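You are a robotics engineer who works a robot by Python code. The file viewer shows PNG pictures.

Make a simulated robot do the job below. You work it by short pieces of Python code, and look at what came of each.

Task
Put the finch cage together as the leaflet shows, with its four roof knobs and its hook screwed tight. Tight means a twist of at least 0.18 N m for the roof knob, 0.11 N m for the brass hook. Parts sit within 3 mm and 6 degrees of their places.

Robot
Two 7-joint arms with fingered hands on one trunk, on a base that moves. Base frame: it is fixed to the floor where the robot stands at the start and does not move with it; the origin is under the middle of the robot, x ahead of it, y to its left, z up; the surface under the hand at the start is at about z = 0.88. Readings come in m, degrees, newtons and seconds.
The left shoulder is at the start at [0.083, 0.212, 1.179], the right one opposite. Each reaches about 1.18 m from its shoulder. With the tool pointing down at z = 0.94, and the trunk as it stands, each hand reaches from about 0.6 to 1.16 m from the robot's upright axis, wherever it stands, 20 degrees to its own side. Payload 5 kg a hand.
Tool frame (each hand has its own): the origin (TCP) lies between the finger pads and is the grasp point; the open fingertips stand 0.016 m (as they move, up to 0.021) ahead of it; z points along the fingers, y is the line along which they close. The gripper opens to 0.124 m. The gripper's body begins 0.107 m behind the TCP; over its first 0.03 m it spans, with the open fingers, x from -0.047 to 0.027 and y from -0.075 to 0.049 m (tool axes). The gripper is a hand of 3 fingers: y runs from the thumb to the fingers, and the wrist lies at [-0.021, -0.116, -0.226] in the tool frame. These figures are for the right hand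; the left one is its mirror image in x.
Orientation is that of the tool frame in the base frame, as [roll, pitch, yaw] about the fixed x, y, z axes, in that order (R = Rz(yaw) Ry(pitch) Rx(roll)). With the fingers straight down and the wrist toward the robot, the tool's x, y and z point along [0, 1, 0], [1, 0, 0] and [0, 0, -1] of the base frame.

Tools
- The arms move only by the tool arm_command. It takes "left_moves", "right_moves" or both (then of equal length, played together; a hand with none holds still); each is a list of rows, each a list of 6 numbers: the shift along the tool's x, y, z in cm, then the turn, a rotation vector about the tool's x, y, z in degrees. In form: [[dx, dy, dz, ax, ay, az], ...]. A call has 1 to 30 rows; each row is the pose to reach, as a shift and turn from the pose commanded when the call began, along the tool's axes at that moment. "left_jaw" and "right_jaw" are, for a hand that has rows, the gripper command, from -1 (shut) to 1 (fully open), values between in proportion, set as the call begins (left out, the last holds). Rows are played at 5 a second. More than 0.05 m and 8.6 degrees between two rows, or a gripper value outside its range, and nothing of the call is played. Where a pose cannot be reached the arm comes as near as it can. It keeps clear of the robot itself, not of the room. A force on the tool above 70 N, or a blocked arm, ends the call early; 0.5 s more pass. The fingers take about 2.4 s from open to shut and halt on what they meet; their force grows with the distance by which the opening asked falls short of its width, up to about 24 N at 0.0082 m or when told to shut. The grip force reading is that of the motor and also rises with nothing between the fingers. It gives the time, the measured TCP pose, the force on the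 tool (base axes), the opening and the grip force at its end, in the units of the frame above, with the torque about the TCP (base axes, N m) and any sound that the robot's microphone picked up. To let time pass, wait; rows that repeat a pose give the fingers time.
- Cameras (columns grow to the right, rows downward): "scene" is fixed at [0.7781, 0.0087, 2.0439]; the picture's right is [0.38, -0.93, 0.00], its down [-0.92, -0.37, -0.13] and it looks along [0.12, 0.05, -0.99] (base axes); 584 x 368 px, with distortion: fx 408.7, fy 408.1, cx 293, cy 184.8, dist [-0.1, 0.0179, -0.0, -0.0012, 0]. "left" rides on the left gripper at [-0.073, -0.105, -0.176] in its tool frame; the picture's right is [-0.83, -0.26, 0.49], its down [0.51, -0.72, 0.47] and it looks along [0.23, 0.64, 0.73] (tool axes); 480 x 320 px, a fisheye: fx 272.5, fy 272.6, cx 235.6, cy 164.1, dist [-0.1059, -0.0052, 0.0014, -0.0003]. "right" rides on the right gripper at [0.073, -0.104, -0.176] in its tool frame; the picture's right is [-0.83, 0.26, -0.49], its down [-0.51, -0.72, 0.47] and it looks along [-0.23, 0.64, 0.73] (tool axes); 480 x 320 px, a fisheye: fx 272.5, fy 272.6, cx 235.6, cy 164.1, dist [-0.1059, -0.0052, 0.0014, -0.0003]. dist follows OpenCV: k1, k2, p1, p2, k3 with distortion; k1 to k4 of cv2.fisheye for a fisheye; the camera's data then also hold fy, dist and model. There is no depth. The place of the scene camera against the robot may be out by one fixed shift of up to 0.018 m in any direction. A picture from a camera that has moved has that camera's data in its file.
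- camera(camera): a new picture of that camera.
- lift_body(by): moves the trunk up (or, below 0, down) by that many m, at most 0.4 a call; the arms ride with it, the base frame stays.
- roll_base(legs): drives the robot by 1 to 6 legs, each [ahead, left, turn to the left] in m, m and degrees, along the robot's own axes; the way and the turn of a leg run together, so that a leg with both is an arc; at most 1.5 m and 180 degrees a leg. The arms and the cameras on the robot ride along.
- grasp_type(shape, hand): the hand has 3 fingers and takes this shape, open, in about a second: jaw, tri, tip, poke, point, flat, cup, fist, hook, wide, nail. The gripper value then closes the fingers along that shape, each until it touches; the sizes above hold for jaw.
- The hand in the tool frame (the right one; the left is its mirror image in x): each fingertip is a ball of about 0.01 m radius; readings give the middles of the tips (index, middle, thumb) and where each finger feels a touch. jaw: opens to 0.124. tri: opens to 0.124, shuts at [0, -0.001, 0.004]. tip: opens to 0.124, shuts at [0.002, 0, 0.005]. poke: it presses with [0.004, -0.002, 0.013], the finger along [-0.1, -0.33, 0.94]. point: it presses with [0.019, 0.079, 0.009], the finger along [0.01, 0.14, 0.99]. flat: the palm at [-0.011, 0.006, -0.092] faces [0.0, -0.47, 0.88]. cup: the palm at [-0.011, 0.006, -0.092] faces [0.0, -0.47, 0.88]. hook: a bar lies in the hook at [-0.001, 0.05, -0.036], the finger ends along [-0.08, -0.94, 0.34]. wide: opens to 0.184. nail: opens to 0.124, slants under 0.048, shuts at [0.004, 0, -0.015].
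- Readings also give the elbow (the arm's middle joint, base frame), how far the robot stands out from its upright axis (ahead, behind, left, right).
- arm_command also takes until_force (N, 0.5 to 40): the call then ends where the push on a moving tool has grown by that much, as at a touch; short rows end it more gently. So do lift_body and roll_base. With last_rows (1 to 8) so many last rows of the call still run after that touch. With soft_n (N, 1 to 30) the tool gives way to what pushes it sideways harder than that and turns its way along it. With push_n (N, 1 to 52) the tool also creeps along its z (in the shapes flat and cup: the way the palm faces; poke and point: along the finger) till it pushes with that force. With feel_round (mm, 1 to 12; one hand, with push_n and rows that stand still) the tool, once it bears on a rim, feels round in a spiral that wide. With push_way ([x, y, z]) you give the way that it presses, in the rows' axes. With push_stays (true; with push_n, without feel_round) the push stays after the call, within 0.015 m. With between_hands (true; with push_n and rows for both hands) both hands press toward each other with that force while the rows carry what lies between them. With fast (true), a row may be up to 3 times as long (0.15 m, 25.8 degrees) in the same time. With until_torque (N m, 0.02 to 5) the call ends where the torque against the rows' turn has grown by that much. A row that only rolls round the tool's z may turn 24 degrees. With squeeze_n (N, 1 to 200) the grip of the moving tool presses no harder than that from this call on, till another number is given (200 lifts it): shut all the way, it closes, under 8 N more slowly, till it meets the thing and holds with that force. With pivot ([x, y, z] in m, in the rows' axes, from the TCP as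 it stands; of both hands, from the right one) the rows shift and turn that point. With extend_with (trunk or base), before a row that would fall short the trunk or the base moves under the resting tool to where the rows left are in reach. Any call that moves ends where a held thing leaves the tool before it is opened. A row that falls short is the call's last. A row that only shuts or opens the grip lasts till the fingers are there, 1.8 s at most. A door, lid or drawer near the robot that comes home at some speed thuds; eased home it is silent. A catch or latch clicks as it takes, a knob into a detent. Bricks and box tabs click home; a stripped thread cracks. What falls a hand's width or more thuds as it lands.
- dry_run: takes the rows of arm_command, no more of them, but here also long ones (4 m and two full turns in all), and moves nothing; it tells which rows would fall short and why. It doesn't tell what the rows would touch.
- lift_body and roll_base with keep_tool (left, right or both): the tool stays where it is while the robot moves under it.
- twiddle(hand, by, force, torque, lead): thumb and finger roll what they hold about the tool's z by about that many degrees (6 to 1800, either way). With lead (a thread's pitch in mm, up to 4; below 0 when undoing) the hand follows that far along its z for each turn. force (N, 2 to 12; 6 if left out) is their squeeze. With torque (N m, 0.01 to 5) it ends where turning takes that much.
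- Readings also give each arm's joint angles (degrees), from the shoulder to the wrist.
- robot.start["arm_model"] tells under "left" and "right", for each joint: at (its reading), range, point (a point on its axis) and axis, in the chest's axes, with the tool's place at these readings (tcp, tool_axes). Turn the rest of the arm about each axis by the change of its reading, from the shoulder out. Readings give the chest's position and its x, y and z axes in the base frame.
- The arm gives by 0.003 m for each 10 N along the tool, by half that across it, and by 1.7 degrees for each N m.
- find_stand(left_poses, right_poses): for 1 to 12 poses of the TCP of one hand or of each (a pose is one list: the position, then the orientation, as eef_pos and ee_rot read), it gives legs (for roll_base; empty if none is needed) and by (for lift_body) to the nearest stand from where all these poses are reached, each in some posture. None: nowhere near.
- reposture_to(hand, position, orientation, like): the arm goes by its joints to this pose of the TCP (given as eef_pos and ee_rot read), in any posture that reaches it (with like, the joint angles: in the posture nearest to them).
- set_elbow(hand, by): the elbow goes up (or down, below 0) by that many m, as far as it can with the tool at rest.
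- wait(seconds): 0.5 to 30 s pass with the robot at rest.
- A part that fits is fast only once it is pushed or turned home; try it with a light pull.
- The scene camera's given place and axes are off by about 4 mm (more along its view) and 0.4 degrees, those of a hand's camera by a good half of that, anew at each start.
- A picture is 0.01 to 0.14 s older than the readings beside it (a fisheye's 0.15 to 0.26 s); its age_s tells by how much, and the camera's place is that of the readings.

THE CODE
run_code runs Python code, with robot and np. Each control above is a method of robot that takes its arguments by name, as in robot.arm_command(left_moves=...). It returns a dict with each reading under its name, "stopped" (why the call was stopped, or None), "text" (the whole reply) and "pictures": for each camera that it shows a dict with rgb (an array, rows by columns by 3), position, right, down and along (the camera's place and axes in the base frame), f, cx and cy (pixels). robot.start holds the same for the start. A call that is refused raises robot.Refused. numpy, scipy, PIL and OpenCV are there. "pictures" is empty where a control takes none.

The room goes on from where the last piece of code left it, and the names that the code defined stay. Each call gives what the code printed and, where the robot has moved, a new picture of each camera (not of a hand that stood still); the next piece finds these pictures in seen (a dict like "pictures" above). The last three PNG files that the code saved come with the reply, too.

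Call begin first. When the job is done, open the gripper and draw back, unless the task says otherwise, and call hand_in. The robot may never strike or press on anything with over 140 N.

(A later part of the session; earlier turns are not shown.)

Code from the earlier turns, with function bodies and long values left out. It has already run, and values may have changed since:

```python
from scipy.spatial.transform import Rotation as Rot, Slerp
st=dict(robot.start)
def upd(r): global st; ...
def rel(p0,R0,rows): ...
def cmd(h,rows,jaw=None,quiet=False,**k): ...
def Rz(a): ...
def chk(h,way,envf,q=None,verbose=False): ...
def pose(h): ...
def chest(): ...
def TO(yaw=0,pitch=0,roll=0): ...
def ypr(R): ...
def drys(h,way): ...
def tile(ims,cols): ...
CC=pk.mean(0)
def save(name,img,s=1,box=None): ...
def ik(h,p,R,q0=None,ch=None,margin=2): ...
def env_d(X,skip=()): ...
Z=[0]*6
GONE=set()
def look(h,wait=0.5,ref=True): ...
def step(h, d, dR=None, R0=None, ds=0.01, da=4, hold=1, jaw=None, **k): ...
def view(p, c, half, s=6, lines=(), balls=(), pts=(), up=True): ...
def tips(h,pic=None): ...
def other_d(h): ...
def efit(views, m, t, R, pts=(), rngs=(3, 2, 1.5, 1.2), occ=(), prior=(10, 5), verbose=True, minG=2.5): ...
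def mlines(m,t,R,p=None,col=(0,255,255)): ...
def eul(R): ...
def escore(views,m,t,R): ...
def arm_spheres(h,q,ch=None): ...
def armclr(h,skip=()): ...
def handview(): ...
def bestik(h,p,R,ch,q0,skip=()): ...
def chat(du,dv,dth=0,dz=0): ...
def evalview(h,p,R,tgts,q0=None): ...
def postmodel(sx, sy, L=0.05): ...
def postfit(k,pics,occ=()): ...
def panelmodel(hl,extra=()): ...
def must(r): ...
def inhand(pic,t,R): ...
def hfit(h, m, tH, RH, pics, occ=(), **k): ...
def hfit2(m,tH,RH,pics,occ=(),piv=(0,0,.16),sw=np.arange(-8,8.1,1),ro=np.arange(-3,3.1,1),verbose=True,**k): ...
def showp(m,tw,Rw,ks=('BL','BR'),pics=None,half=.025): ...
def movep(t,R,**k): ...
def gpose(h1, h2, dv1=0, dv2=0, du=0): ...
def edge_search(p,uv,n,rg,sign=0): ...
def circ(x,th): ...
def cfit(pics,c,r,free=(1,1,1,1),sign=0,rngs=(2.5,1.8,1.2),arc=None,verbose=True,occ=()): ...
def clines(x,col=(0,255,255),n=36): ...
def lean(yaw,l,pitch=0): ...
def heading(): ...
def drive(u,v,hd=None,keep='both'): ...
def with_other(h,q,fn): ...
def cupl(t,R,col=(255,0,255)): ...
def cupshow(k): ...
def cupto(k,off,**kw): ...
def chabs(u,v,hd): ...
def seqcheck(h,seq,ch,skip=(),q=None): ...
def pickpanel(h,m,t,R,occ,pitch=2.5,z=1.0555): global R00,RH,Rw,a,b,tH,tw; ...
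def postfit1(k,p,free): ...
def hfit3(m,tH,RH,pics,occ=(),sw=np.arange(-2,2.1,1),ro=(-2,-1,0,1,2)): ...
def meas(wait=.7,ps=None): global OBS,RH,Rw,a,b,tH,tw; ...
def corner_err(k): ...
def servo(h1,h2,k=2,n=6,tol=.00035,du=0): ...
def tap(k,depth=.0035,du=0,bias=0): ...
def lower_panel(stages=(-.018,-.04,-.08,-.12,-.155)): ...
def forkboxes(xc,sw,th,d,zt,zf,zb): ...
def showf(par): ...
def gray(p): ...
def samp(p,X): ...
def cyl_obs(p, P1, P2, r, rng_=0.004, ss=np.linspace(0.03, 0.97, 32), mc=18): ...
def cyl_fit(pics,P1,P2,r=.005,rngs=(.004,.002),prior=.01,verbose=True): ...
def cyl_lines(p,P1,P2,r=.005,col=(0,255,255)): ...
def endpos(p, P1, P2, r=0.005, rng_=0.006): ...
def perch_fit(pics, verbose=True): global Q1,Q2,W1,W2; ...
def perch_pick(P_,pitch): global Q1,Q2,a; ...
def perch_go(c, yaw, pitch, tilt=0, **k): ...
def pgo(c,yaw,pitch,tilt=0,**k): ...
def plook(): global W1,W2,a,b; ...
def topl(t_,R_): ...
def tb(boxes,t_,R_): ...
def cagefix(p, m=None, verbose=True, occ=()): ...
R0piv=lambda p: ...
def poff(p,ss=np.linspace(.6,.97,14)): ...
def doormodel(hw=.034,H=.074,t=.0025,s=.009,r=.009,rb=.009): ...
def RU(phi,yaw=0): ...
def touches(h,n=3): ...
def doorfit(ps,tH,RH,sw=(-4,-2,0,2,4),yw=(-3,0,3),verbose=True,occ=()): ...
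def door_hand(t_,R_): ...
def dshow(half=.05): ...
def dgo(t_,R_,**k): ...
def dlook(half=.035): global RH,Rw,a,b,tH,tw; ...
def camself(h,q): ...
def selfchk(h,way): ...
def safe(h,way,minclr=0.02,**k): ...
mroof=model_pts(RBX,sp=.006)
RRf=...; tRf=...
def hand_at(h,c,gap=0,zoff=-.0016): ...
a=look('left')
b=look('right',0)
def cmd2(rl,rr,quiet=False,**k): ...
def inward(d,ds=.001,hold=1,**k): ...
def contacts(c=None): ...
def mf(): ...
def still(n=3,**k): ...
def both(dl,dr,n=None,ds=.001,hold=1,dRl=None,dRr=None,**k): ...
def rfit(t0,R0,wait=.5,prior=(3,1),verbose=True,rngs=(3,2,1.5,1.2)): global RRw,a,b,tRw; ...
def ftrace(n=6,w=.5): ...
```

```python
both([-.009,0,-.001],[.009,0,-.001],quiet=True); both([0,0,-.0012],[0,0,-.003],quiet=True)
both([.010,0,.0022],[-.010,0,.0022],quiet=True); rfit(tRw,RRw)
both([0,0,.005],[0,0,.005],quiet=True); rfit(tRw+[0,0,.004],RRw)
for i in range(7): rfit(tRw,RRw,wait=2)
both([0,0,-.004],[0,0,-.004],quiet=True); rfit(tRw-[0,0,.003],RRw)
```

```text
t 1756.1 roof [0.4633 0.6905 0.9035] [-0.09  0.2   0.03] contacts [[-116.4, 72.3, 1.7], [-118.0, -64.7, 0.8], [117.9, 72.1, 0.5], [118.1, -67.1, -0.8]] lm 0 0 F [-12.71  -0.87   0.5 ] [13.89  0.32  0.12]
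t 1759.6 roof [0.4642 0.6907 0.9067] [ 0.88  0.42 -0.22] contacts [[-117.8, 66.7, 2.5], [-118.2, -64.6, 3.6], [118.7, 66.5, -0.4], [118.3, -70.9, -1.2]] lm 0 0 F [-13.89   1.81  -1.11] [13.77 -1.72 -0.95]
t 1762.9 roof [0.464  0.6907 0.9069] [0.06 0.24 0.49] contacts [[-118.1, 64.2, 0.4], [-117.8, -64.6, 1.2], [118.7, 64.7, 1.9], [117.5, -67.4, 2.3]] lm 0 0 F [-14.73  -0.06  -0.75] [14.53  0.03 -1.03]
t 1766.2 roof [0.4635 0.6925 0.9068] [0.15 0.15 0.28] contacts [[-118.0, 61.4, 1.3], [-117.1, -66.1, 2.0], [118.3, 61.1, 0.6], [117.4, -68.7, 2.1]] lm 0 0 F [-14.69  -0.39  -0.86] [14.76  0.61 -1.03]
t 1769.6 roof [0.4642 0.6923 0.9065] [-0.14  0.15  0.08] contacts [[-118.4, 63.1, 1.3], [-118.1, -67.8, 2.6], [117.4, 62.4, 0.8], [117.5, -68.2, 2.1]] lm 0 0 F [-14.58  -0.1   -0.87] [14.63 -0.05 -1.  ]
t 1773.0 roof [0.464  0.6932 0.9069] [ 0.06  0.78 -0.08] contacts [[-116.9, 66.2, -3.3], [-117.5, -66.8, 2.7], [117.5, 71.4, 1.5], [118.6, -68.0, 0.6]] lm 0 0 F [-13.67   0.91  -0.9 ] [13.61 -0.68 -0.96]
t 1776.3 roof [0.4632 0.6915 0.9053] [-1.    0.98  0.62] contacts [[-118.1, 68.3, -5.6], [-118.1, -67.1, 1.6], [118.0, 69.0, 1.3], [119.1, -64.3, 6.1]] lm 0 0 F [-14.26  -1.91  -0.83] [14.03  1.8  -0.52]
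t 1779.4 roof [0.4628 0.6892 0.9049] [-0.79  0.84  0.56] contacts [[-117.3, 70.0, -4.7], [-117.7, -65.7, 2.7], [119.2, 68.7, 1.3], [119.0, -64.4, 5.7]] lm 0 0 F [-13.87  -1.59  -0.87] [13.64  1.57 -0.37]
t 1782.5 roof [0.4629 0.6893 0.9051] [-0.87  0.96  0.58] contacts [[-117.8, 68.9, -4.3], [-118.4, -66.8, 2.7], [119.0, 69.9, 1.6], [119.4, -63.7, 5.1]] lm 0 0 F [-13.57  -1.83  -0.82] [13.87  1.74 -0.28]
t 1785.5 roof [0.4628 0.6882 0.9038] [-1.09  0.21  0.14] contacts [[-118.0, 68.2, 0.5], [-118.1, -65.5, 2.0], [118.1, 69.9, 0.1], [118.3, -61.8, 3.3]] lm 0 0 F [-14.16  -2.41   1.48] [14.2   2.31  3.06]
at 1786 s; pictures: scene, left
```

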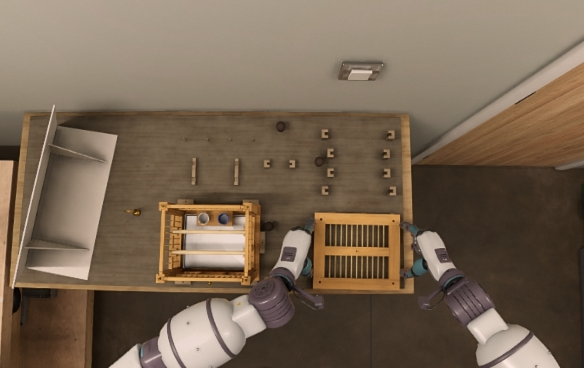

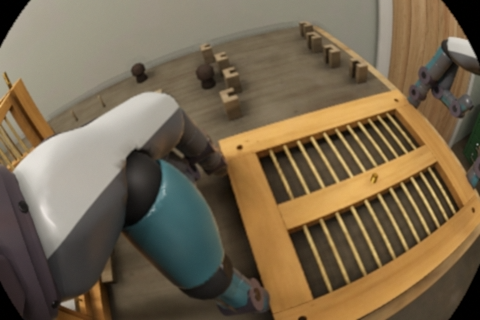

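```python
both([-.014,0,-.001],[.014,0,-.001],ds=.002,quiet=True)
both([0,0,.05],[0,0,.05],ds=.01,quiet=True)
a=look('left'); b=look('right',0)
V=[(a,None),(b,None)]; sc=[(escore(V,mroof,tRf+[du,dv,0],Rz(y)),du,dv,y) for du in np.arange(-.004,.0041,.002) for dv in np.arange(-.02,.0021,.002) for y in(-3,-2,-1,0,1,2)]
_,du,dv,y=max(sc); tRf,RRf=efit(V,mroof,tRf+[du,dv,0],Rz(y),free=(1,1,1,0,0,1),prior=(3,1)); print(tRf,eul(RRf))
save('v0.png',tile([view(a,tRf,(.15,.13),3.5,mlines(mroof,tRf,RRf,a)),view(b,tRf,(.15,.13),3.5,mlines(mroof,tRf,RRf,b))],2))
```

```text
efit n [402, 384] med px 0.2 d [ 0.18  1.13 -0.84  0.    0.    0.34] sd [0.03 0.03 0.06 1.   1.   0.02]
[0.463  0.6796 0.903 ] [-0.66  0.    0.  ]
at 1792 s; pictures: scene, right, left, v0.png
```

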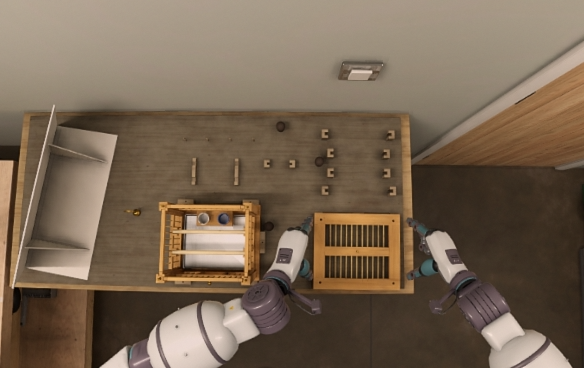

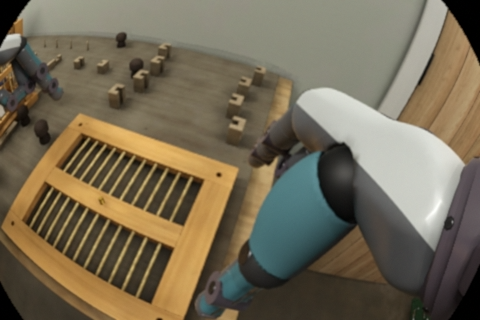

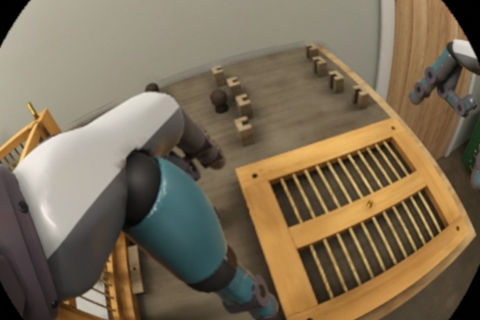

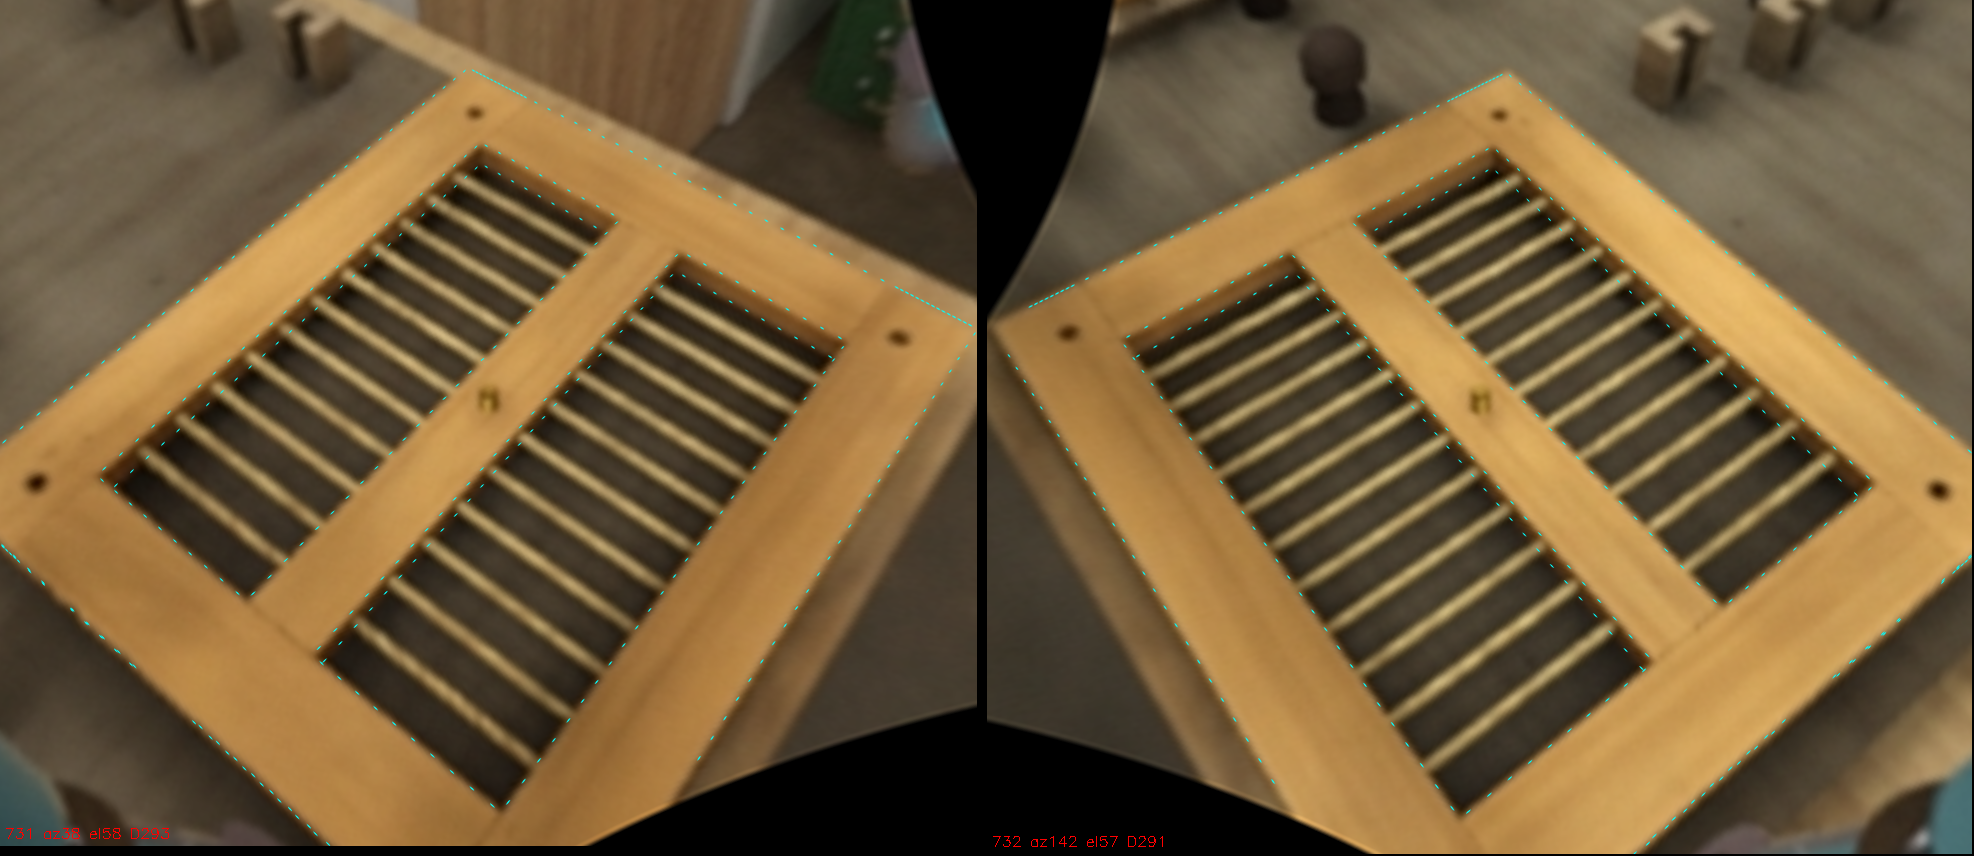

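```python
tRf[2]=.9037; RC=tRf+[0,0,.005]
cmd2([Z]*14,[Z]*14,left_jaw=-1,right_jaw=-1,squeeze_n=15,quiet=True); ftrace(2)
RO=25; RHd={'right':Rz(-.66)@TO(0,0,RO),'left':Rz(-.66)@TO(0,0,-RO)}
def hand_at(h,c,gap=0,zoff=-.0016,Rr=np.eye(3)):
    sg=1 if h=='right' else -1
    return c+Rr@np.array([sg*(.1265+gap),0,zoff])-RHd[h]@np.array([0,-.0008,.004])
for h in('right','left'):
    pic=look(h); p_=hand_at(h,RC,.004,Rr=RRf)
    must(step(h,p_+[0,0,.025]-pic['p'],RHd[h]@pic['R'].T,pic['R'],ds=.006,da=2,quiet=True,until_force=2))
    pic=look(h); r=step(h,p_-pic['p'],RHd[h]@pic['R'].T,pic['R'],ds=.003,until_force=1.5)
    X_,r_=arm_spheres(h,st[h+'_joint angles']); print((env_d(X_)-r_).round(3)[:18])
a=look('left'); b=look('right',0)
for pic,h in((a,'left'),(b,'right')): print(h,[((x-RC)*1000).round(1) for x,_ in tips(h,pic)],pic['nlm'])
save('v0.png',tile([view(a,RC+[-.11,0,0],(.06,.07),6,mlines(mroof,tRf,RRf,a),tips('left',a)),view(b,RC+[.11,0,0],(.06,.07),6,mlines(mroof,tRf,RRf,b),tips('right',b)),view(b,RC+[-.13,0.02,0.01],(.06,.05),9,(),tips('left',a))],3))
```

```text
1799.8 [[-3.9, 4.7, 4.9], [-0.1, -8.3, 2.3], [4.1, 4.6, 5.4], [-0.1, -8.5, 3.0]] 0.0 0.0002 14.7 14.7 [-0.13  0.45  0.15]
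1800.3 [[-3.9, 4.7, 4.9], [-0.1, -8.3, 2.3], [4.1, 4.6, 5.4], [-0.1, -8.5, 3.0]] 0.0 0.0002 15.3 15.8 [-0.06 -0.16  0.12]
t=1805.1 stop=None r p=[0.5931 0.6786 0.9119] ypr=[-0.54 -0.18 25.1 ] F=[ 1.4 -0.3  1.2] T=[ 0.01 -0.    0.04] w=0.0002 g=15.1 
[0.004 0.065 0.004 0.025 0.036 0.055 0.081 0.108 0.072 0.134 0.17  0.196 0.212 0.225 0.231 0.249 0.283 0.336]
t=1810.4 stop=TOUCH row 10  l p=[0.3293 0.6811 0.9129] ypr=[ -0.59  -0.36 -25.  ] F=[-1.6  0.1 -0.6] T=[0.03 0.02 0.  ] w=0.0 g=14.5 
[ 0.004  0.049  0.005 -0.006  0.037  0.021  0.055  0.039  0.072  0.013  0.002  0.121  0.028  0.038  0.034  0.041  0.061  0.092]
left [array([-127.3,    5.8,    0.3]), array([-174.3,   -1.3,   62.1]), array([-131.9,   -7.1,    1.2])] 0
right [array([125.5,   4.5,  -1. ]), array([173.1,  -2.8,  60.5]), array([130.2,  -8.7,  -0.5])] 1
at 1811 s; pictures: scene, right, left, v0.png
```

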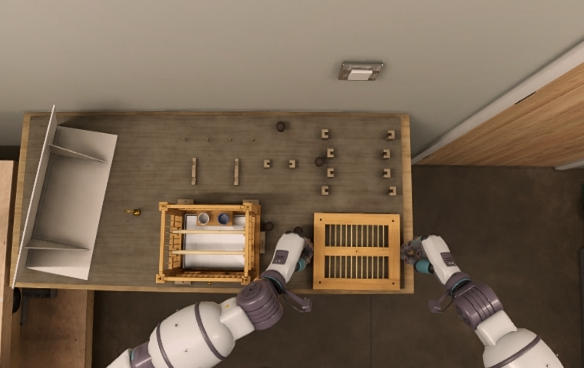

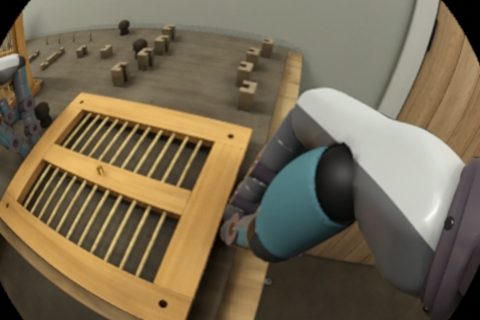

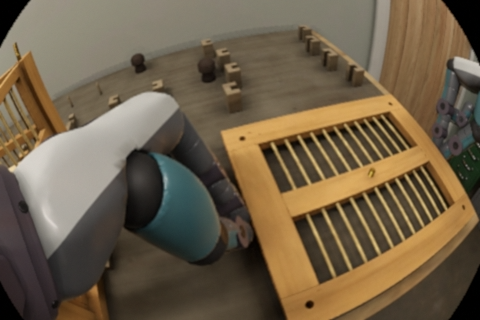

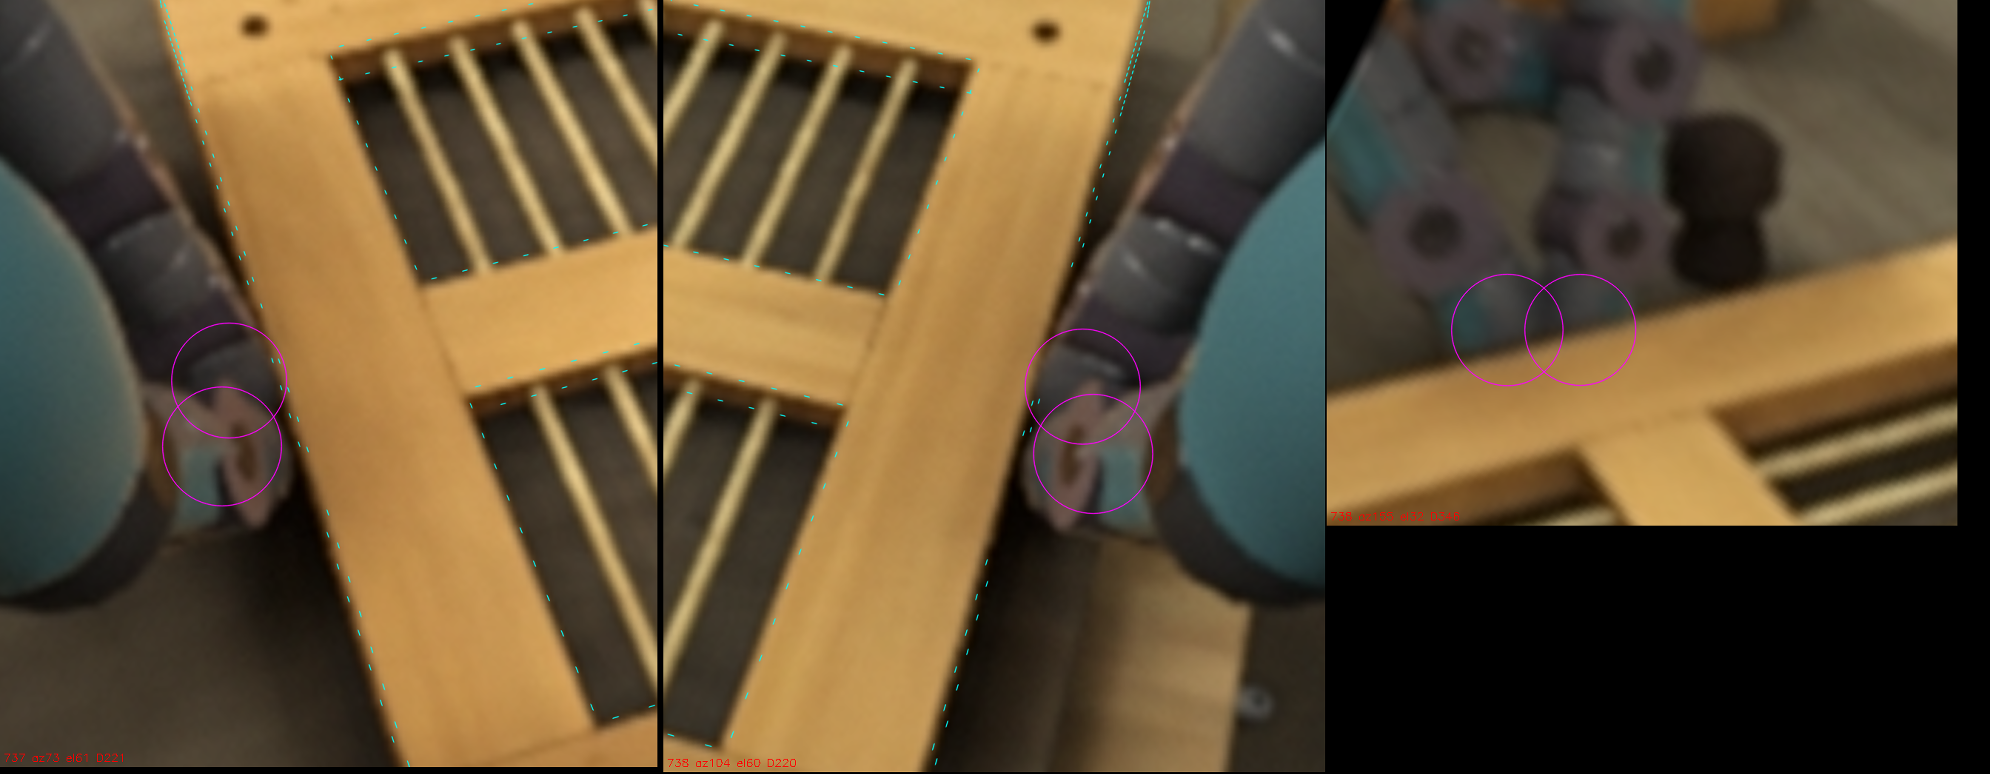

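```python
both([-.002,0,.05],[.002,0,.05],ds=.008,quiet=True,dRl=Rot.from_rotvec([0,np.radians(8),0]).as_matrix(),dRr=Rot.from_rotvec([0,np.radians(-8),0]).as_matrix())
print(ypr(pose('left')[1]),ypr(pose('right')[1]),armclr('left'))
c0=chest()[0]
for pitch in(-25,-45,-62):
  for (cu,cv) in((.4625,-.05),(.4625,.05)):
    ch=chabs(cu,cv,90)
    for h,sg in(('left',-1),('right',1)):
        Rg=TO(-90*sg,pitch); o=[]
        for c in(RC,RC+[0,0,.22]):
            p_=c+[sg*.127,0,0]-Rg@np.array([0,.05,.005])
            q0=np.array([90,40,-100,90,20,-70,150.]); q,e,m=bestik(h,p_,Rg,ch,q0); o.append(f'{q.round()} e{e:.0f} m{m:.0f} cam{camself(h,q)}')
        print(pitch,cv,h,*o)
```

```text
[ -0.51  -0.29 -17.3 ] [-0.69 -0.1  17.2 ] (np.float64(0.044), 3)
-25 -0.05 left [ 88.  30. -96.  85.  75. -88. 148.] e0 m24 cam0.102 [ 121.   27. -119.   90.  104.  -83.  146.] e0 m26 cam0.104
-25 -0.05 right [ 88.  29. -96.  85.  75. -88. 148.] e0 m24 cam0.103 [ 121.   27. -119.   90.  104.  -83.  146.] e0 m26 cam0.105
-25 0.05 left [ 81.  36. -89. 103.  69. -95. 158.] e0 m14 cam0.096 [ 129.   31. -124.  107.  105.  -79.  156.] e0 m16 cam0.1
-25 0.05 right [ 81.  36. -90. 103.  69. -94. 157.] e0 m15 cam0.096 [ 128.   31. -124.  107.  105.  -78.  156.] e0 m16 cam0.1
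-45 -0.05 left [ 82.  39. -86.  88.  82. -76. 139.] e0 m33 cam0.108 [103.  41. -91.  92.  98. -85. 141.] e0 m30 cam0.106
-45 -0.05 right [ 82.  38. -87.  88.  82. -76. 139.] e0 m33 cam0.109 [103.  40. -91.  92.  98. -85. 141.] e0 m30 cam0.106
-45 0.05 left [ 64.  44. -67. 105.  71. -87. 146.] e0 m26 cam0.104 [ 113.   47. -104.  110.  102.  -77.  150.] e0 m22 cam0.103
-45 0.05 right [ 65.  44. -68. 105.  71. -87. 146.] e0 m26 cam0.104 [ 114.   47. -104.  109.  103.  -77.  150.] e0 m22 cam0.104
-62 -0.05 left [ 85.  45. -95.  87. 102. -59. 125.] e0 m47 cam0.112 [ 92.  47. -79.  92. 103. -79. 134.] e0 m36 cam0.11
-62 -0.05 right [ 85.  44. -95.  86. 102. -59. 125.] e0 m47 cam0.112 [ 92.  47. -79.  92. 103. -79. 134.] e0 m36 cam0.11
-62 0.05 left [ 81.  53. -92. 104.  93. -58. 136.] e0 m36 cam0.109 [ 84.  54. -69. 110.  99. -81. 144.] e0 m28 cam0.106
-62 0.05 right [ 81.  53. -92. 104.  93. -58. 136.] e0 m36 cam0.109 [ 84.  54. -70. 109.  99. -81. 143.] e0 m29 cam0.106
at 1813 s; pictures: scene, right, left
```

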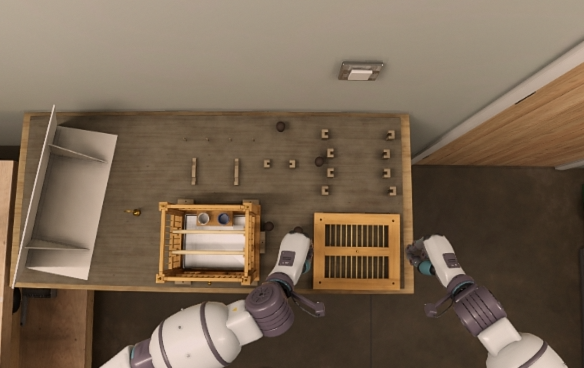

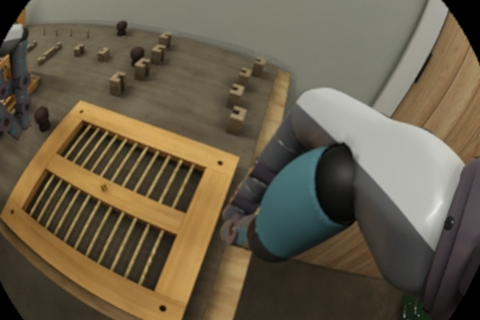

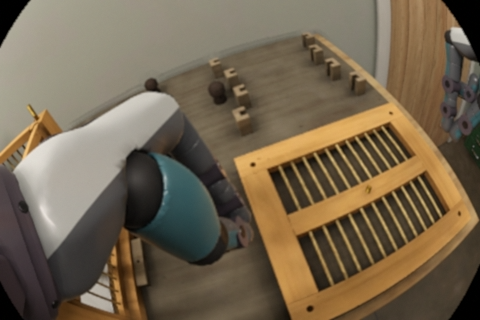

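```python
must(safe('right',[((.62,.68,1.05),TO(0,0,10)),((.64,.68,1.20),TO(0,0))],quiet=True))
must(safe('left',[((.335,.68,1.05),TO(0,0,-10)),((.335,.68,1.20),TO(-30,5))],quiet=True,minclr=.012))
ims=[]
for shp in('flat','cup','hook'):
    upd(robot.grasp_type(shape=shp,hand='right')); cmd('right',[Z]*4,quiet=True); print(shp,st['right_gripper_width'],st['right_fingertips'])
    a=look('left',0); p_,R_=pose('right'); ims.append(view(a,p_+[0,.04,.04],(.12,.08),5.5,(),tips('right')))
save('v0.png',tile(ims,2))
for pitch in(-45,-55,-65):
    ch=chest()
    for h,sg in(('left',-1),('right',1)):
        Rg=TO(-90*sg,pitch); o=[]
        for c in(RC,RC+[0,0,.22],np.array([CC[0],CC[1],1.125]),np.array([CC[0],CC[1],1.076])):
            p_=c+[sg*.127,0,0]-Rg@np.array([0,.125,-.025])
            q0=np.array([90,40,-100,90,90,-70,130.]); q,e,m=bestik(h,p_,Rg,ch,q0); o.append(f'{q.round()} e{e:.0f} m{m:.0f}')
        print(pitch,h,*o)
```

```text
flat 0.0002 [[0.0154, 0.1164, -0.0274], [-0.015, 0.1305, -0.0233], [0.0507, 0.0689, -0.0581]]
cup 0.0601 [[0.0257, 0.1217, -0.035], [-0.0137, 0.1365, -0.0291], [0.0678, 0.0497, -0.0431]]
hook 0.04 [[0.0125, 0.0418, -0.0203], [-0.0153, 0.0458, -0.0127], [0.0621, 0.0593, -0.0512]]
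-45 left [ 74.  13. -69.  77.  66. -91. 151.] e0 m21 [ 121.   12. -114.   80.  119.  -69.  151.] e0 m21 [110.  50. -99.  88. 103. -85. 130.] e0 m30 [102.  50. -92.  89.  98. -85. 130.] e0 m30
-45 right [ 92.  46. -97.  87.  92. -72. 128.] e0 m43 [110.  47. -98.  90. 104. -85. 130.] e0 m30 [ 119.    7. -114.   73.  121.  -70.  145.] e0 m27 [ 115.    8. -114.   74.  117.  -68.  147.] e0 m25
-55 left [ 77.  20. -75.  82.  77. -78. 150.] e0 m22 [ 117.   20. -108.   84.  117.  -65.  149.] e0 m23 [103.  54. -88.  87. 107. -85. 125.] e0 m30 [ 95.  54. -82.  87. 102. -84. 125.] e0 m31
-55 right [ 91.  50. -96.  86. 101. -68. 120.] e0 m47 [104.  51. -88.  88. 107. -85. 125.] e0 m30 [ 111.   16. -101.   78.  113.  -70.  146.] e0 m26 [ 109.   16. -103.   78.  111.  -67.  146.] e0 m26
-65 left [  95.   25. -104.   85.  105.  -50.  144.] e0 m28 [ 116.   26. -107.   88.  122.  -57.  145.] e0 m27 [ 96.  56. -78.  84. 112. -85. 120.] e0 m30 [ 94.  57. -81.  85. 111. -80. 118.] e0 m35
-65 right [ 90.  53. -95.  83. 113. -65. 110.] e0 m50 [ 97.  54. -80.  86. 113. -84. 120.] e0 m31 [108.  22. -97.  81. 115. -65. 143.] e0 m29 [104.  22. -97.  82. 112. -62. 143.] e0 m29
at 1824 s; pictures: scene, right, left, v0.png
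```

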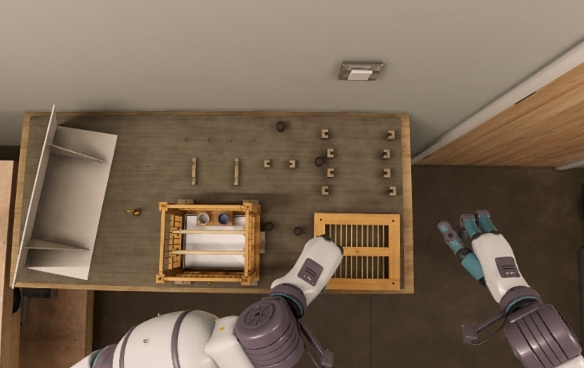

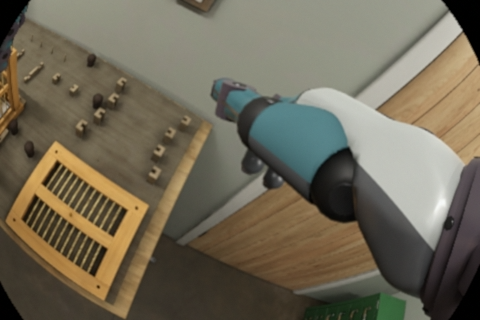

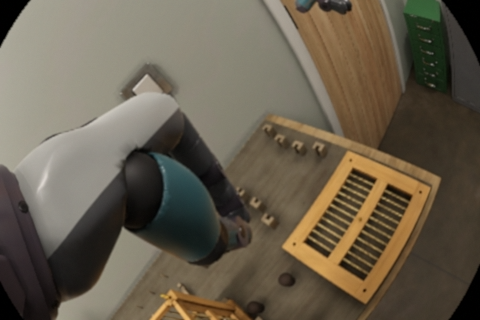

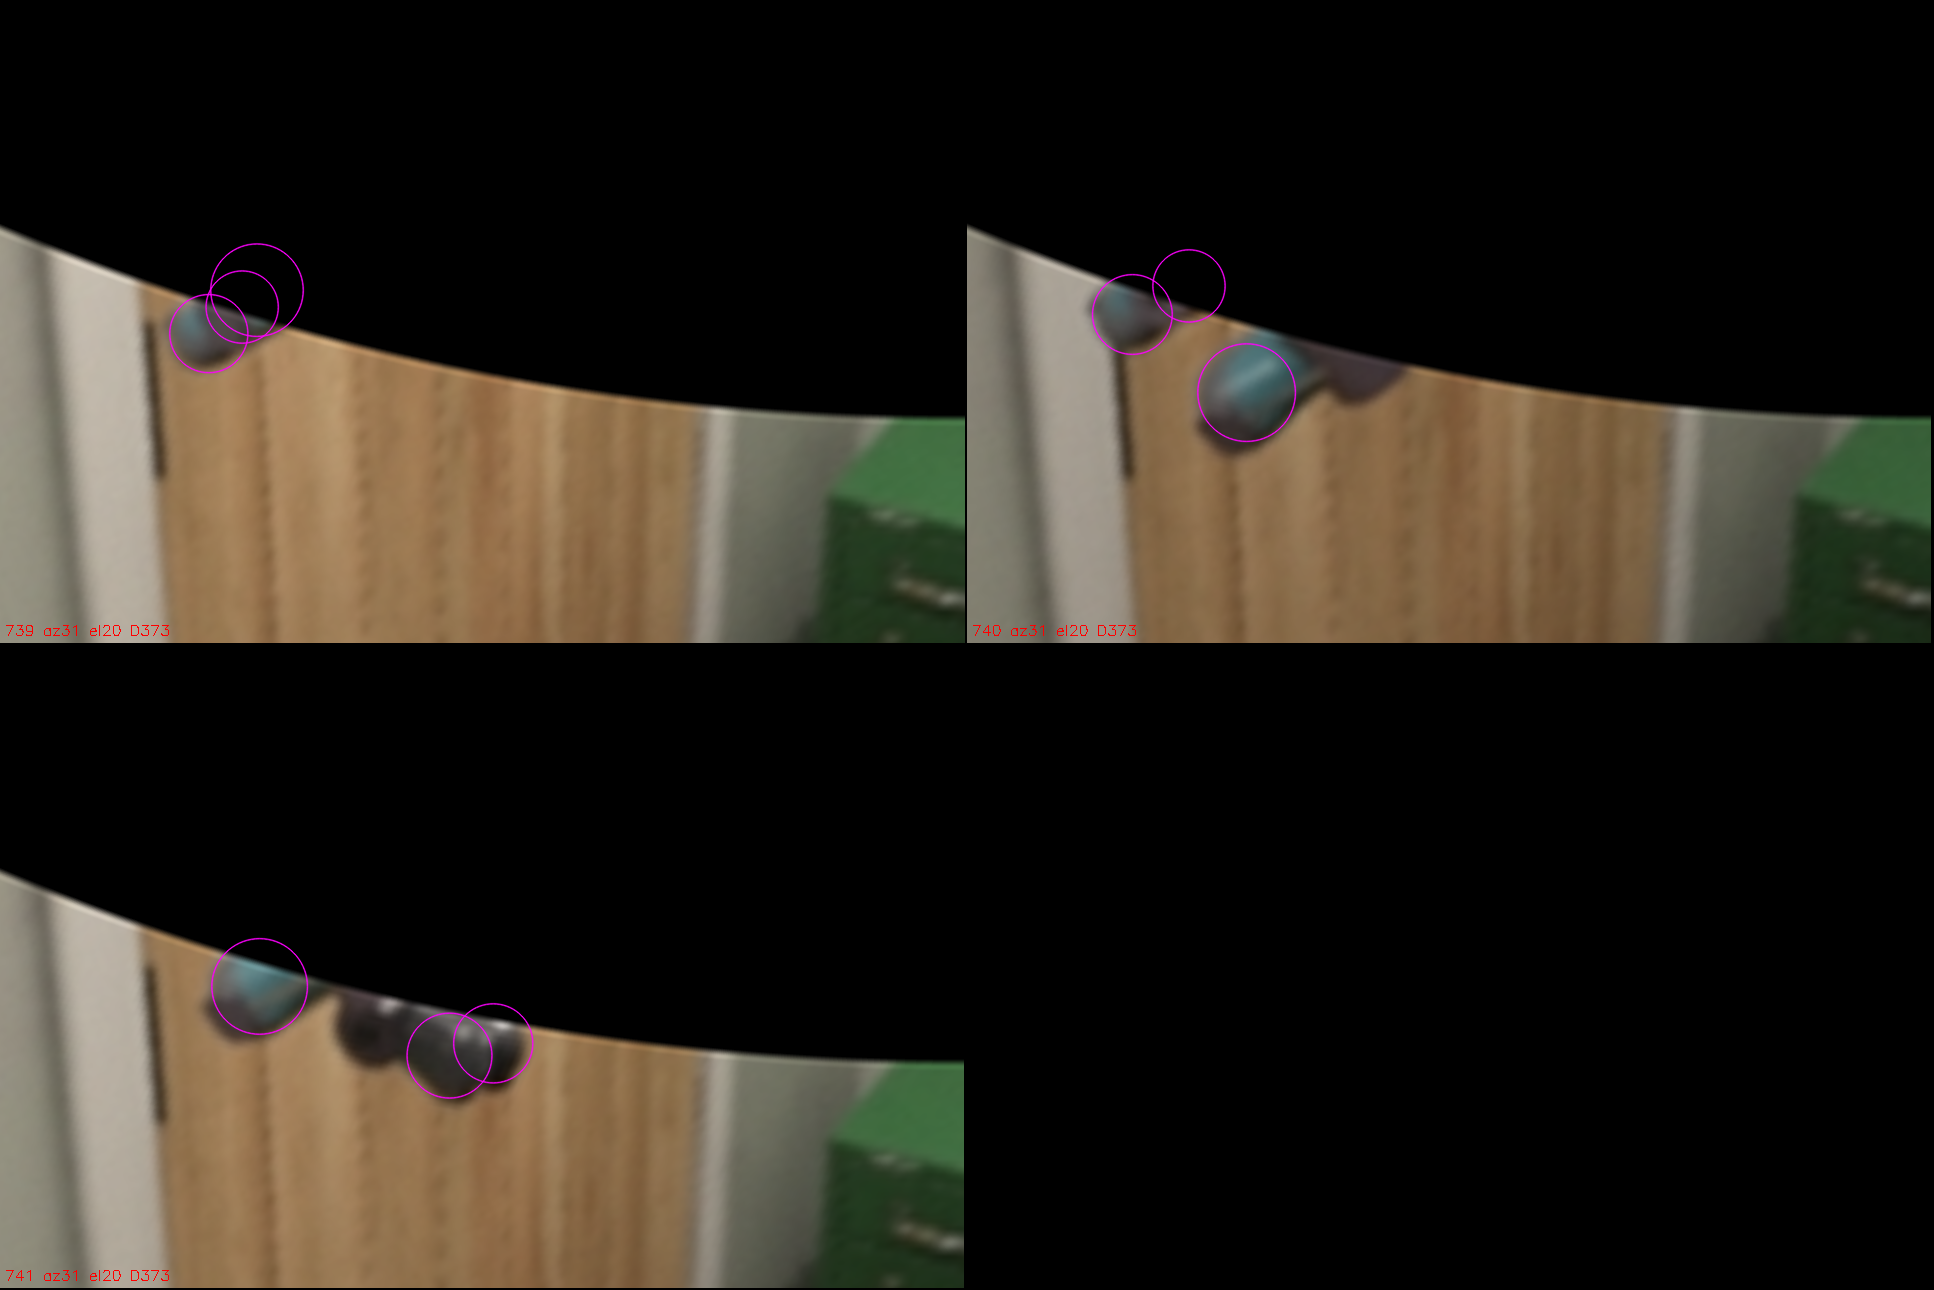

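```python
for h in('right','left'):
    upd(robot.grasp_type(shape='tri',hand=h)); cmd(h,[Z]*6,jaw=.35,quiet=True); print(h,st[h+'_gripper_width'],st[h+'_fingertips'])
PB=-45; RHd={'right':Rz(-.66)@TO(-90,PB),'left':Rz(-.66)@TO(90,PB)}
FT={h:np.mean(st[h+'_fingertips'][:2],0)*[0,1,1] for h in RHd}
def hand_at(h,c,gap=0,zoff=-.0016,Rr=np.eye(3)):
    sg=1 if h=='right' else -1
    return c+Rr@np.array([sg*(.1275+gap),0,zoff])-RHd[h]@FT[h]
for h,sg in(('right',1),('left',-1)):
    p_=hand_at(h,RC,.015,.12,RRf); p0=pose(h)[0]
    w=[(np.r_[p_[0]+sg*.03,p_[1],1.17],TO(-45*sg,-20)),(p_,RHd[h])]
    print(h,chk(h,[(np.array(x),y) for x,y in w],other_d(h)),drys(h,w)[0])
    must(safe(h,w))
```

```text
right 0.0848 [[0.012, 0.0508, 0.0052], [-0.0119, 0.0514, 0.0054], [0.0001, -0.0531, 0.0033]]
left 0.0833 [[-0.012, 0.0506, 0.005], [0.0122, 0.0512, 0.0045], [0.0001, -0.0521, 0.0033]]
right ((np.float64(0.124), 1), np.float64(0.0), array([ 89.,  53., -82.,  87.,  91., -85., 122.])) every row is in reach
t=1833.5 stop=None r p=[0.5732 0.6766 1.0699] ypr=[-90.32 -45.1    0.14] F=[0.5 0.4 1.2] T=[ 0.01 -0.01  0.  ] w=0.0844 g=0.1 
   clr plan (np.float64(0.124), 1) now (np.float64(0.124), 1) q [89.0, 53.6, -82.9, 87.5, 91.0, -84.4, 121.9]
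left ((np.float64(0.065), 5), np.float64(0.1), array([  70.,   18.,  -54.,   86.,   64., -104.,  146.])) every row is in reach
t=1837.9 stop=None l p=[0.3518 0.6819 1.0692] ypr=[ 89.18 -44.9   -0.  ] F=[0.5 0.1 0.9] T=[ 0.02  0.   -0.01] w=0.0833 g=0.1 
   clr plan (np.float64(0.065), 5) now (np.float64(0.064), 5) q [81.3, 23.4, -71.7, 86.1, 76.9, -92.7, 150.3]
at 1838 s; pictures: scene, right, left
```

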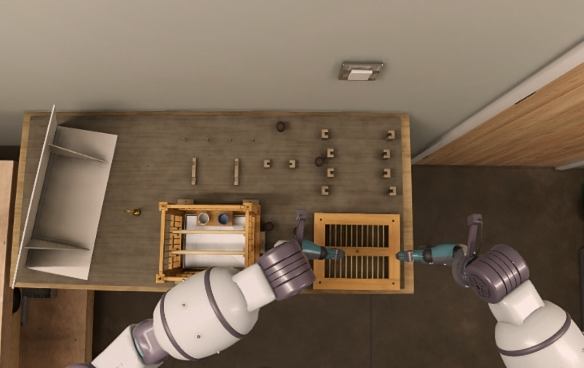

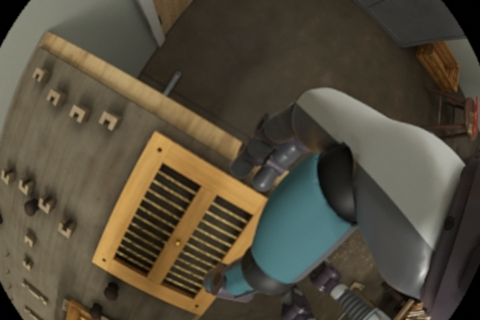

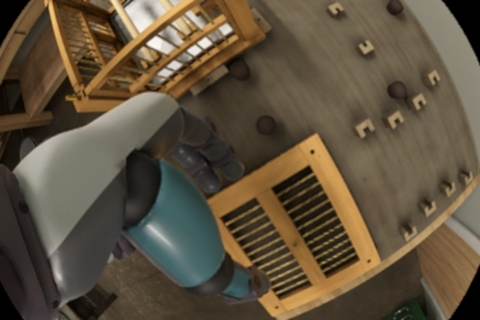

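```python
a=look('left'); b=look('right',0); V=[(a,None),(b,None)]
t_,R_=efit(V,mroof,tRf,RRf,free=(1,1,0,0,0,1),prior=(3,1)); print(t_,eul(R_),a['nlm'],b['nlm']); tRf,RRf=t_,R_; RC=tRf+[0,0,.005]
RHd={'right':Rz(eul(RRf)[0])@TO(-90,PB),'left':Rz(eul(RRf)[0])@TO(90,PB)}
for h in('right','left'):
    p_=hand_at(h,RC,.007,Rr=RRf); q,_,_=ik(h,p_,RHd[h]); X_,r_=arm_spheres(h,q); print(h,q.round(),(env_d(X_)-r_).round(3)[:20])
    must(safe(h,[(p_+[0,0,.03],RHd[h])],quiet=True,minclr=.01,ds=.02))
    pic=look(h); r=step(h,p_-pic['p'],RHd[h]@pic['R'].T,pic['R'],ds=.003,until_force=1.5)
a=look('left'); b=look('right',0)
for pic,h in((a,'left'),(b,'right')): print(h,[((x-RC)*1000).round(1) for x,_ in tips(h,pic)],pic['nlm'],armclr(h))
save('v0.png',tile([view(a,RC+[-.11,0,0],(.06,.06),7,mlines(mroof,tRf,RRf,a),tips('left',a)),view(b,RC+[.11,0,0],(.06,.06),7,mlines(mroof,tRf,RRf,b),tips('right',b))],2))
```

```text
efit n [342, 380] med px 0.3 d [-1.08  0.47  0.    0.    0.   -0.03] sd [0.05 0.04 3.   1.   1.   0.03]
[0.4619 0.6801 0.9037] [-0.68  0.    0.  ] 2 1
right [ 81.  51. -86.  83.  87. -75. 120.] [0.003 0.003 0.078 0.016 0.101 0.056 0.096 0.145 0.125 0.189 0.238 0.242 0.259 0.259 0.249 0.253 0.272 0.312 0.365 0.408]
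t=1842.8 stop=None r p=[0.565  0.6796 0.9492] ypr=[-90.82 -45.    -0.14] F=[ 0.2  0.3 -0.2] T=[ 0.04  0.01 -0.01] w=0.0844 g=0.1 
left [ 75.  22. -76.  82.  72. -84. 148.] [0.003 0.003 0.077 0.015 0.089 0.035 0.064 0.071 0.097 0.082 0.088 0.125 0.057 0.039 0.017 0.017 0.041 0.069 0.098 0.128]
t=1847.2 stop=None l p=[0.3601 0.6816 0.9464] ypr=[ 89.58 -45.2    0.  ] F=[0.6 0.7 0.2] T=[ 0.    0.03 -0.02] w=0.0833 g=0.0 
left [array([-134.3,   13.9,   -1.6]), array([-135.3,  -10.3,   -1.7]), array([-63.1,   1.2,  72.3])] 1 (np.float64(0.015), 3)
right [array([135.7,  10.3,  -0.1]), array([135. , -14. ,  -0.3]), array([62.7, -0.9, 75.1])] 0 (np.float64(0.018), 3)
at 1848 s; pictures: scene, right, left, v0.png
```

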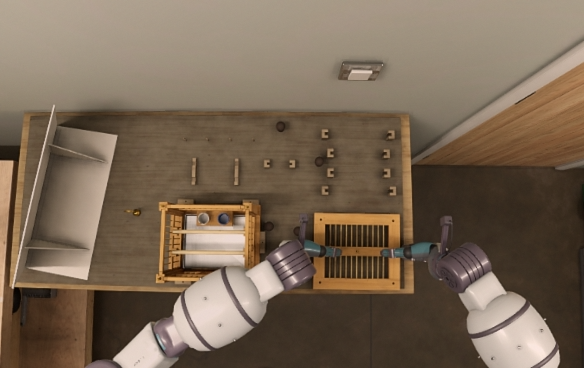

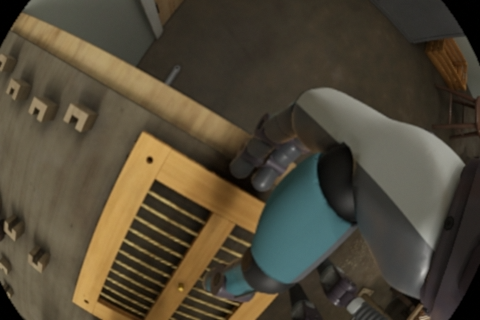

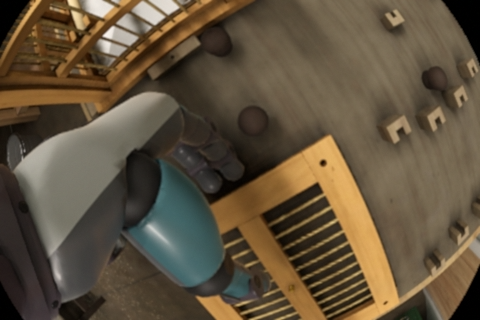

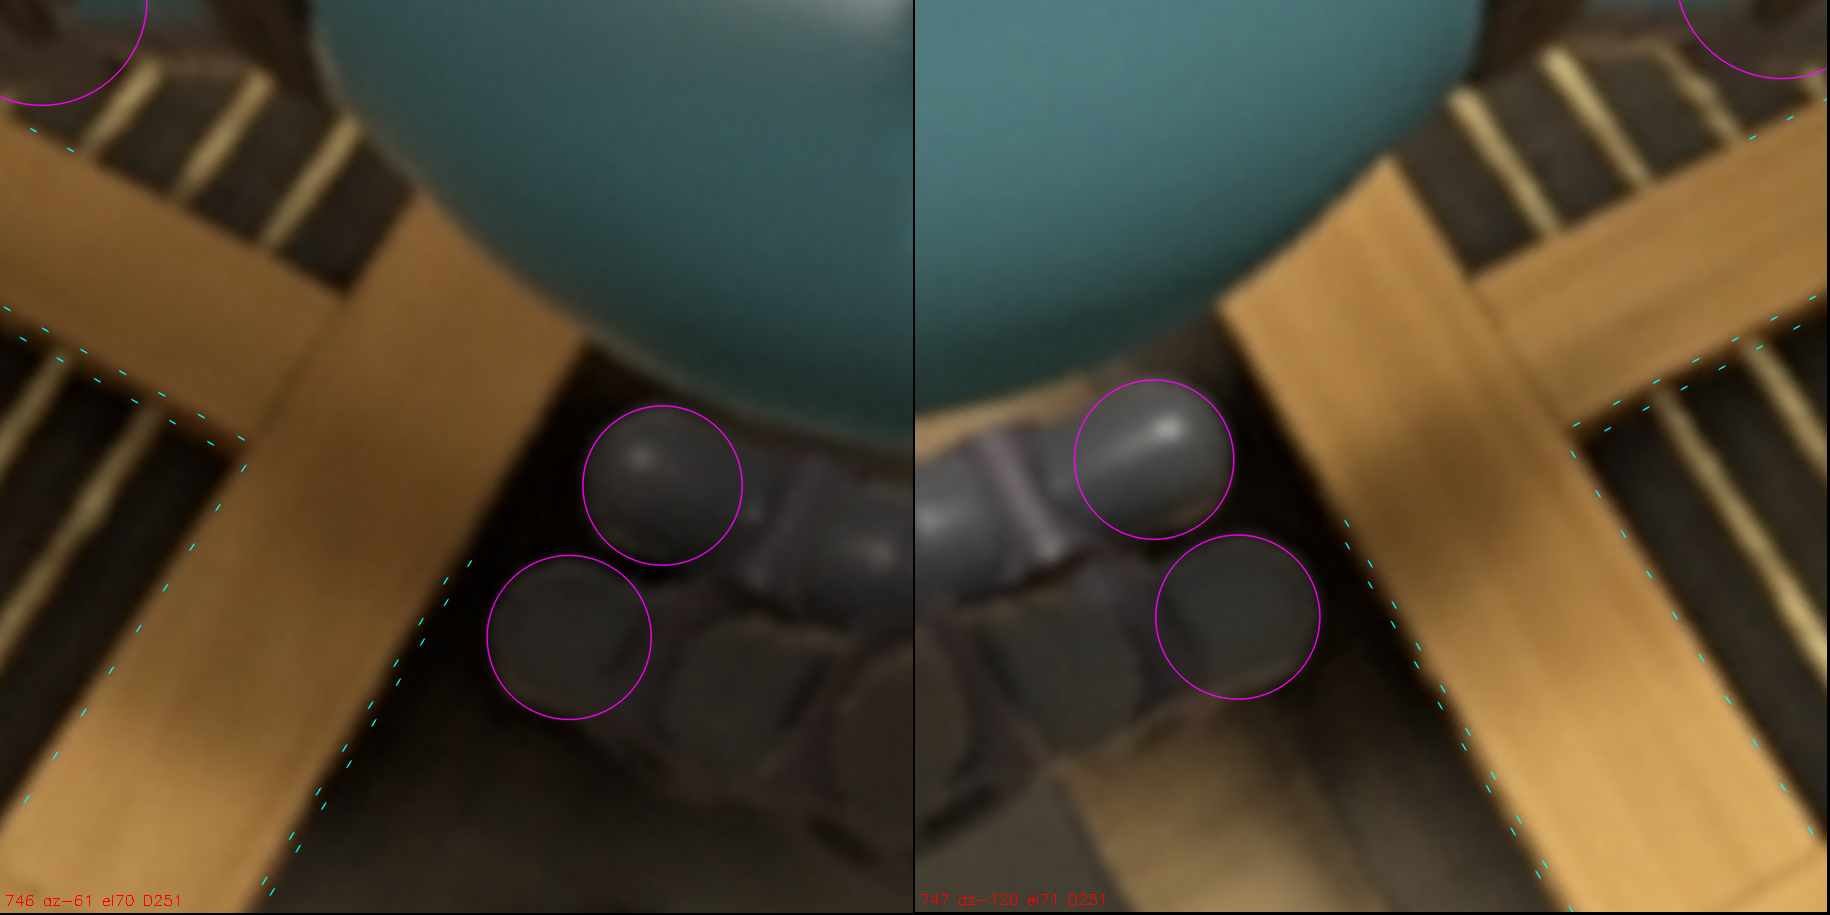

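```python
def rfit(t0,R0,wait=.5,prior=(3,1),verbose=True,rngs=(4,3,2,1.5,1.2)):
    global a,b,tRw,RRw
    a=look('left',wait); b=look('right',0); V=[(a,None),(b,None)]
    sc=[(escore(V,mroof,t0+[du,dv,0],R0),du,dv) for du in(-.002,0,.002) for dv in np.arange(-.009,.0091,.003)]; _,du,dv=max(sc)
    tRw,RRw=efit(V,mroof,t0+[du,dv,0],R0,prior=prior,verbose=False,rngs=rngs,occ=())
    o=[]
    for h,pic in(('left',a),('right',b)):
        for i in(0,1):
            x=(st.get(h+'_touch') or [0,0])[i]; o.append(((RRw.T@(pic['p']+pic['R']@np.array(x)-tRw)-[0,0,.005])*1000).round(1).tolist() if isinstance(x,list) else None)
    if verbose: print('t',st['time'],'roof',tRw.round(4),eul(RRw),'contacts',o,'lm',a['nlm'],b['nlm'],'F',*mf())
    return tRw,RRw
for h in('left','right'): st.pop(h+'_touch',None)
r=both([.009,0,0],[-.009,0,-.0014],until_force=2.5); print(contacts()); rfit(tRf,RRf)
both([.003,0,0],[-.003,0,0],quiet=True); rfit(tRw,RRw); print(st['left_fingertips'],st['right_fingertips'],st['left_touch'],st['right_touch'])
```

```text
t=1850.4 stop=None l p=[0.368  0.6813 0.9459] ypr=[ 89.68 -45.     0.  ] F=[-0.6 -1.   0.1] T=[-0.02  0.02  0.03] w=0.0834 g=0.0 
 t=1850.4 stop=None r p=[0.556  0.6782 0.9467] ypr=[-90.82 -44.9    0.  ] F=[ 1.6 -0.3  0.5] T=[ 0.   -0.1   0.02] w=0.0845 g=0.1 left_touch: [[-0.0121, 0.0452, 0.0111], [0.0122, 0.0459, 0.0103], -] | right_touch: [[0.0117, 0.0448, 0.0101], [-0.0122, 0.0452, 0.011], -]
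{'left': [[-117.9, 13.4, -2.6], [-119.1, -10.9, -2.5], None], 'right': [[118.9, 9.5, -0.8], [118.2, -14.4, -1.7], None]}
t 1850.9 roof [0.4618 0.6805 0.9042] [-0.64 -0.08  0.24] contacts [[-118.8, 12.5, -4.3], [-118.5, -11.8, -4.8], [119.3, 11.8, -3.0], [118.7, -14.7, -3.6]] lm 1 0 F [-1.02 -0.3   0.12] [ 1.38  0.47 -0.14]
t 1852.8 roof [0.4621 0.6806 0.9037] [-0.64 -0.14  0.21] contacts [[-118.9, 12.7, -3.6], [-119.0, -12.6, -3.9], [117.9, 10.0, -1.9], [119.1, -14.5, -1.9]] lm 2 0 F [-5.75  0.02 -0.47] [ 5.55 -0.01  0.64]
[[-0.0121, 0.0515, 0.0055], [0.0123, 0.0521, 0.0039], [0.0001, -0.0521, 0.0033]] [[0.0117, 0.0522, 0.0047], [-0.013, 0.0522, 0.0055], [0.0001, -0.0531, 0.0033]] [[-0.0129, 0.0462, 0.0105], [0.0124, 0.0465, 0.0106], None] [[0.0115, 0.0453, 0.0108], [-0.013, 0.0462, 0.0099], None]
at 1853 s; pictures: scene, right, left
```

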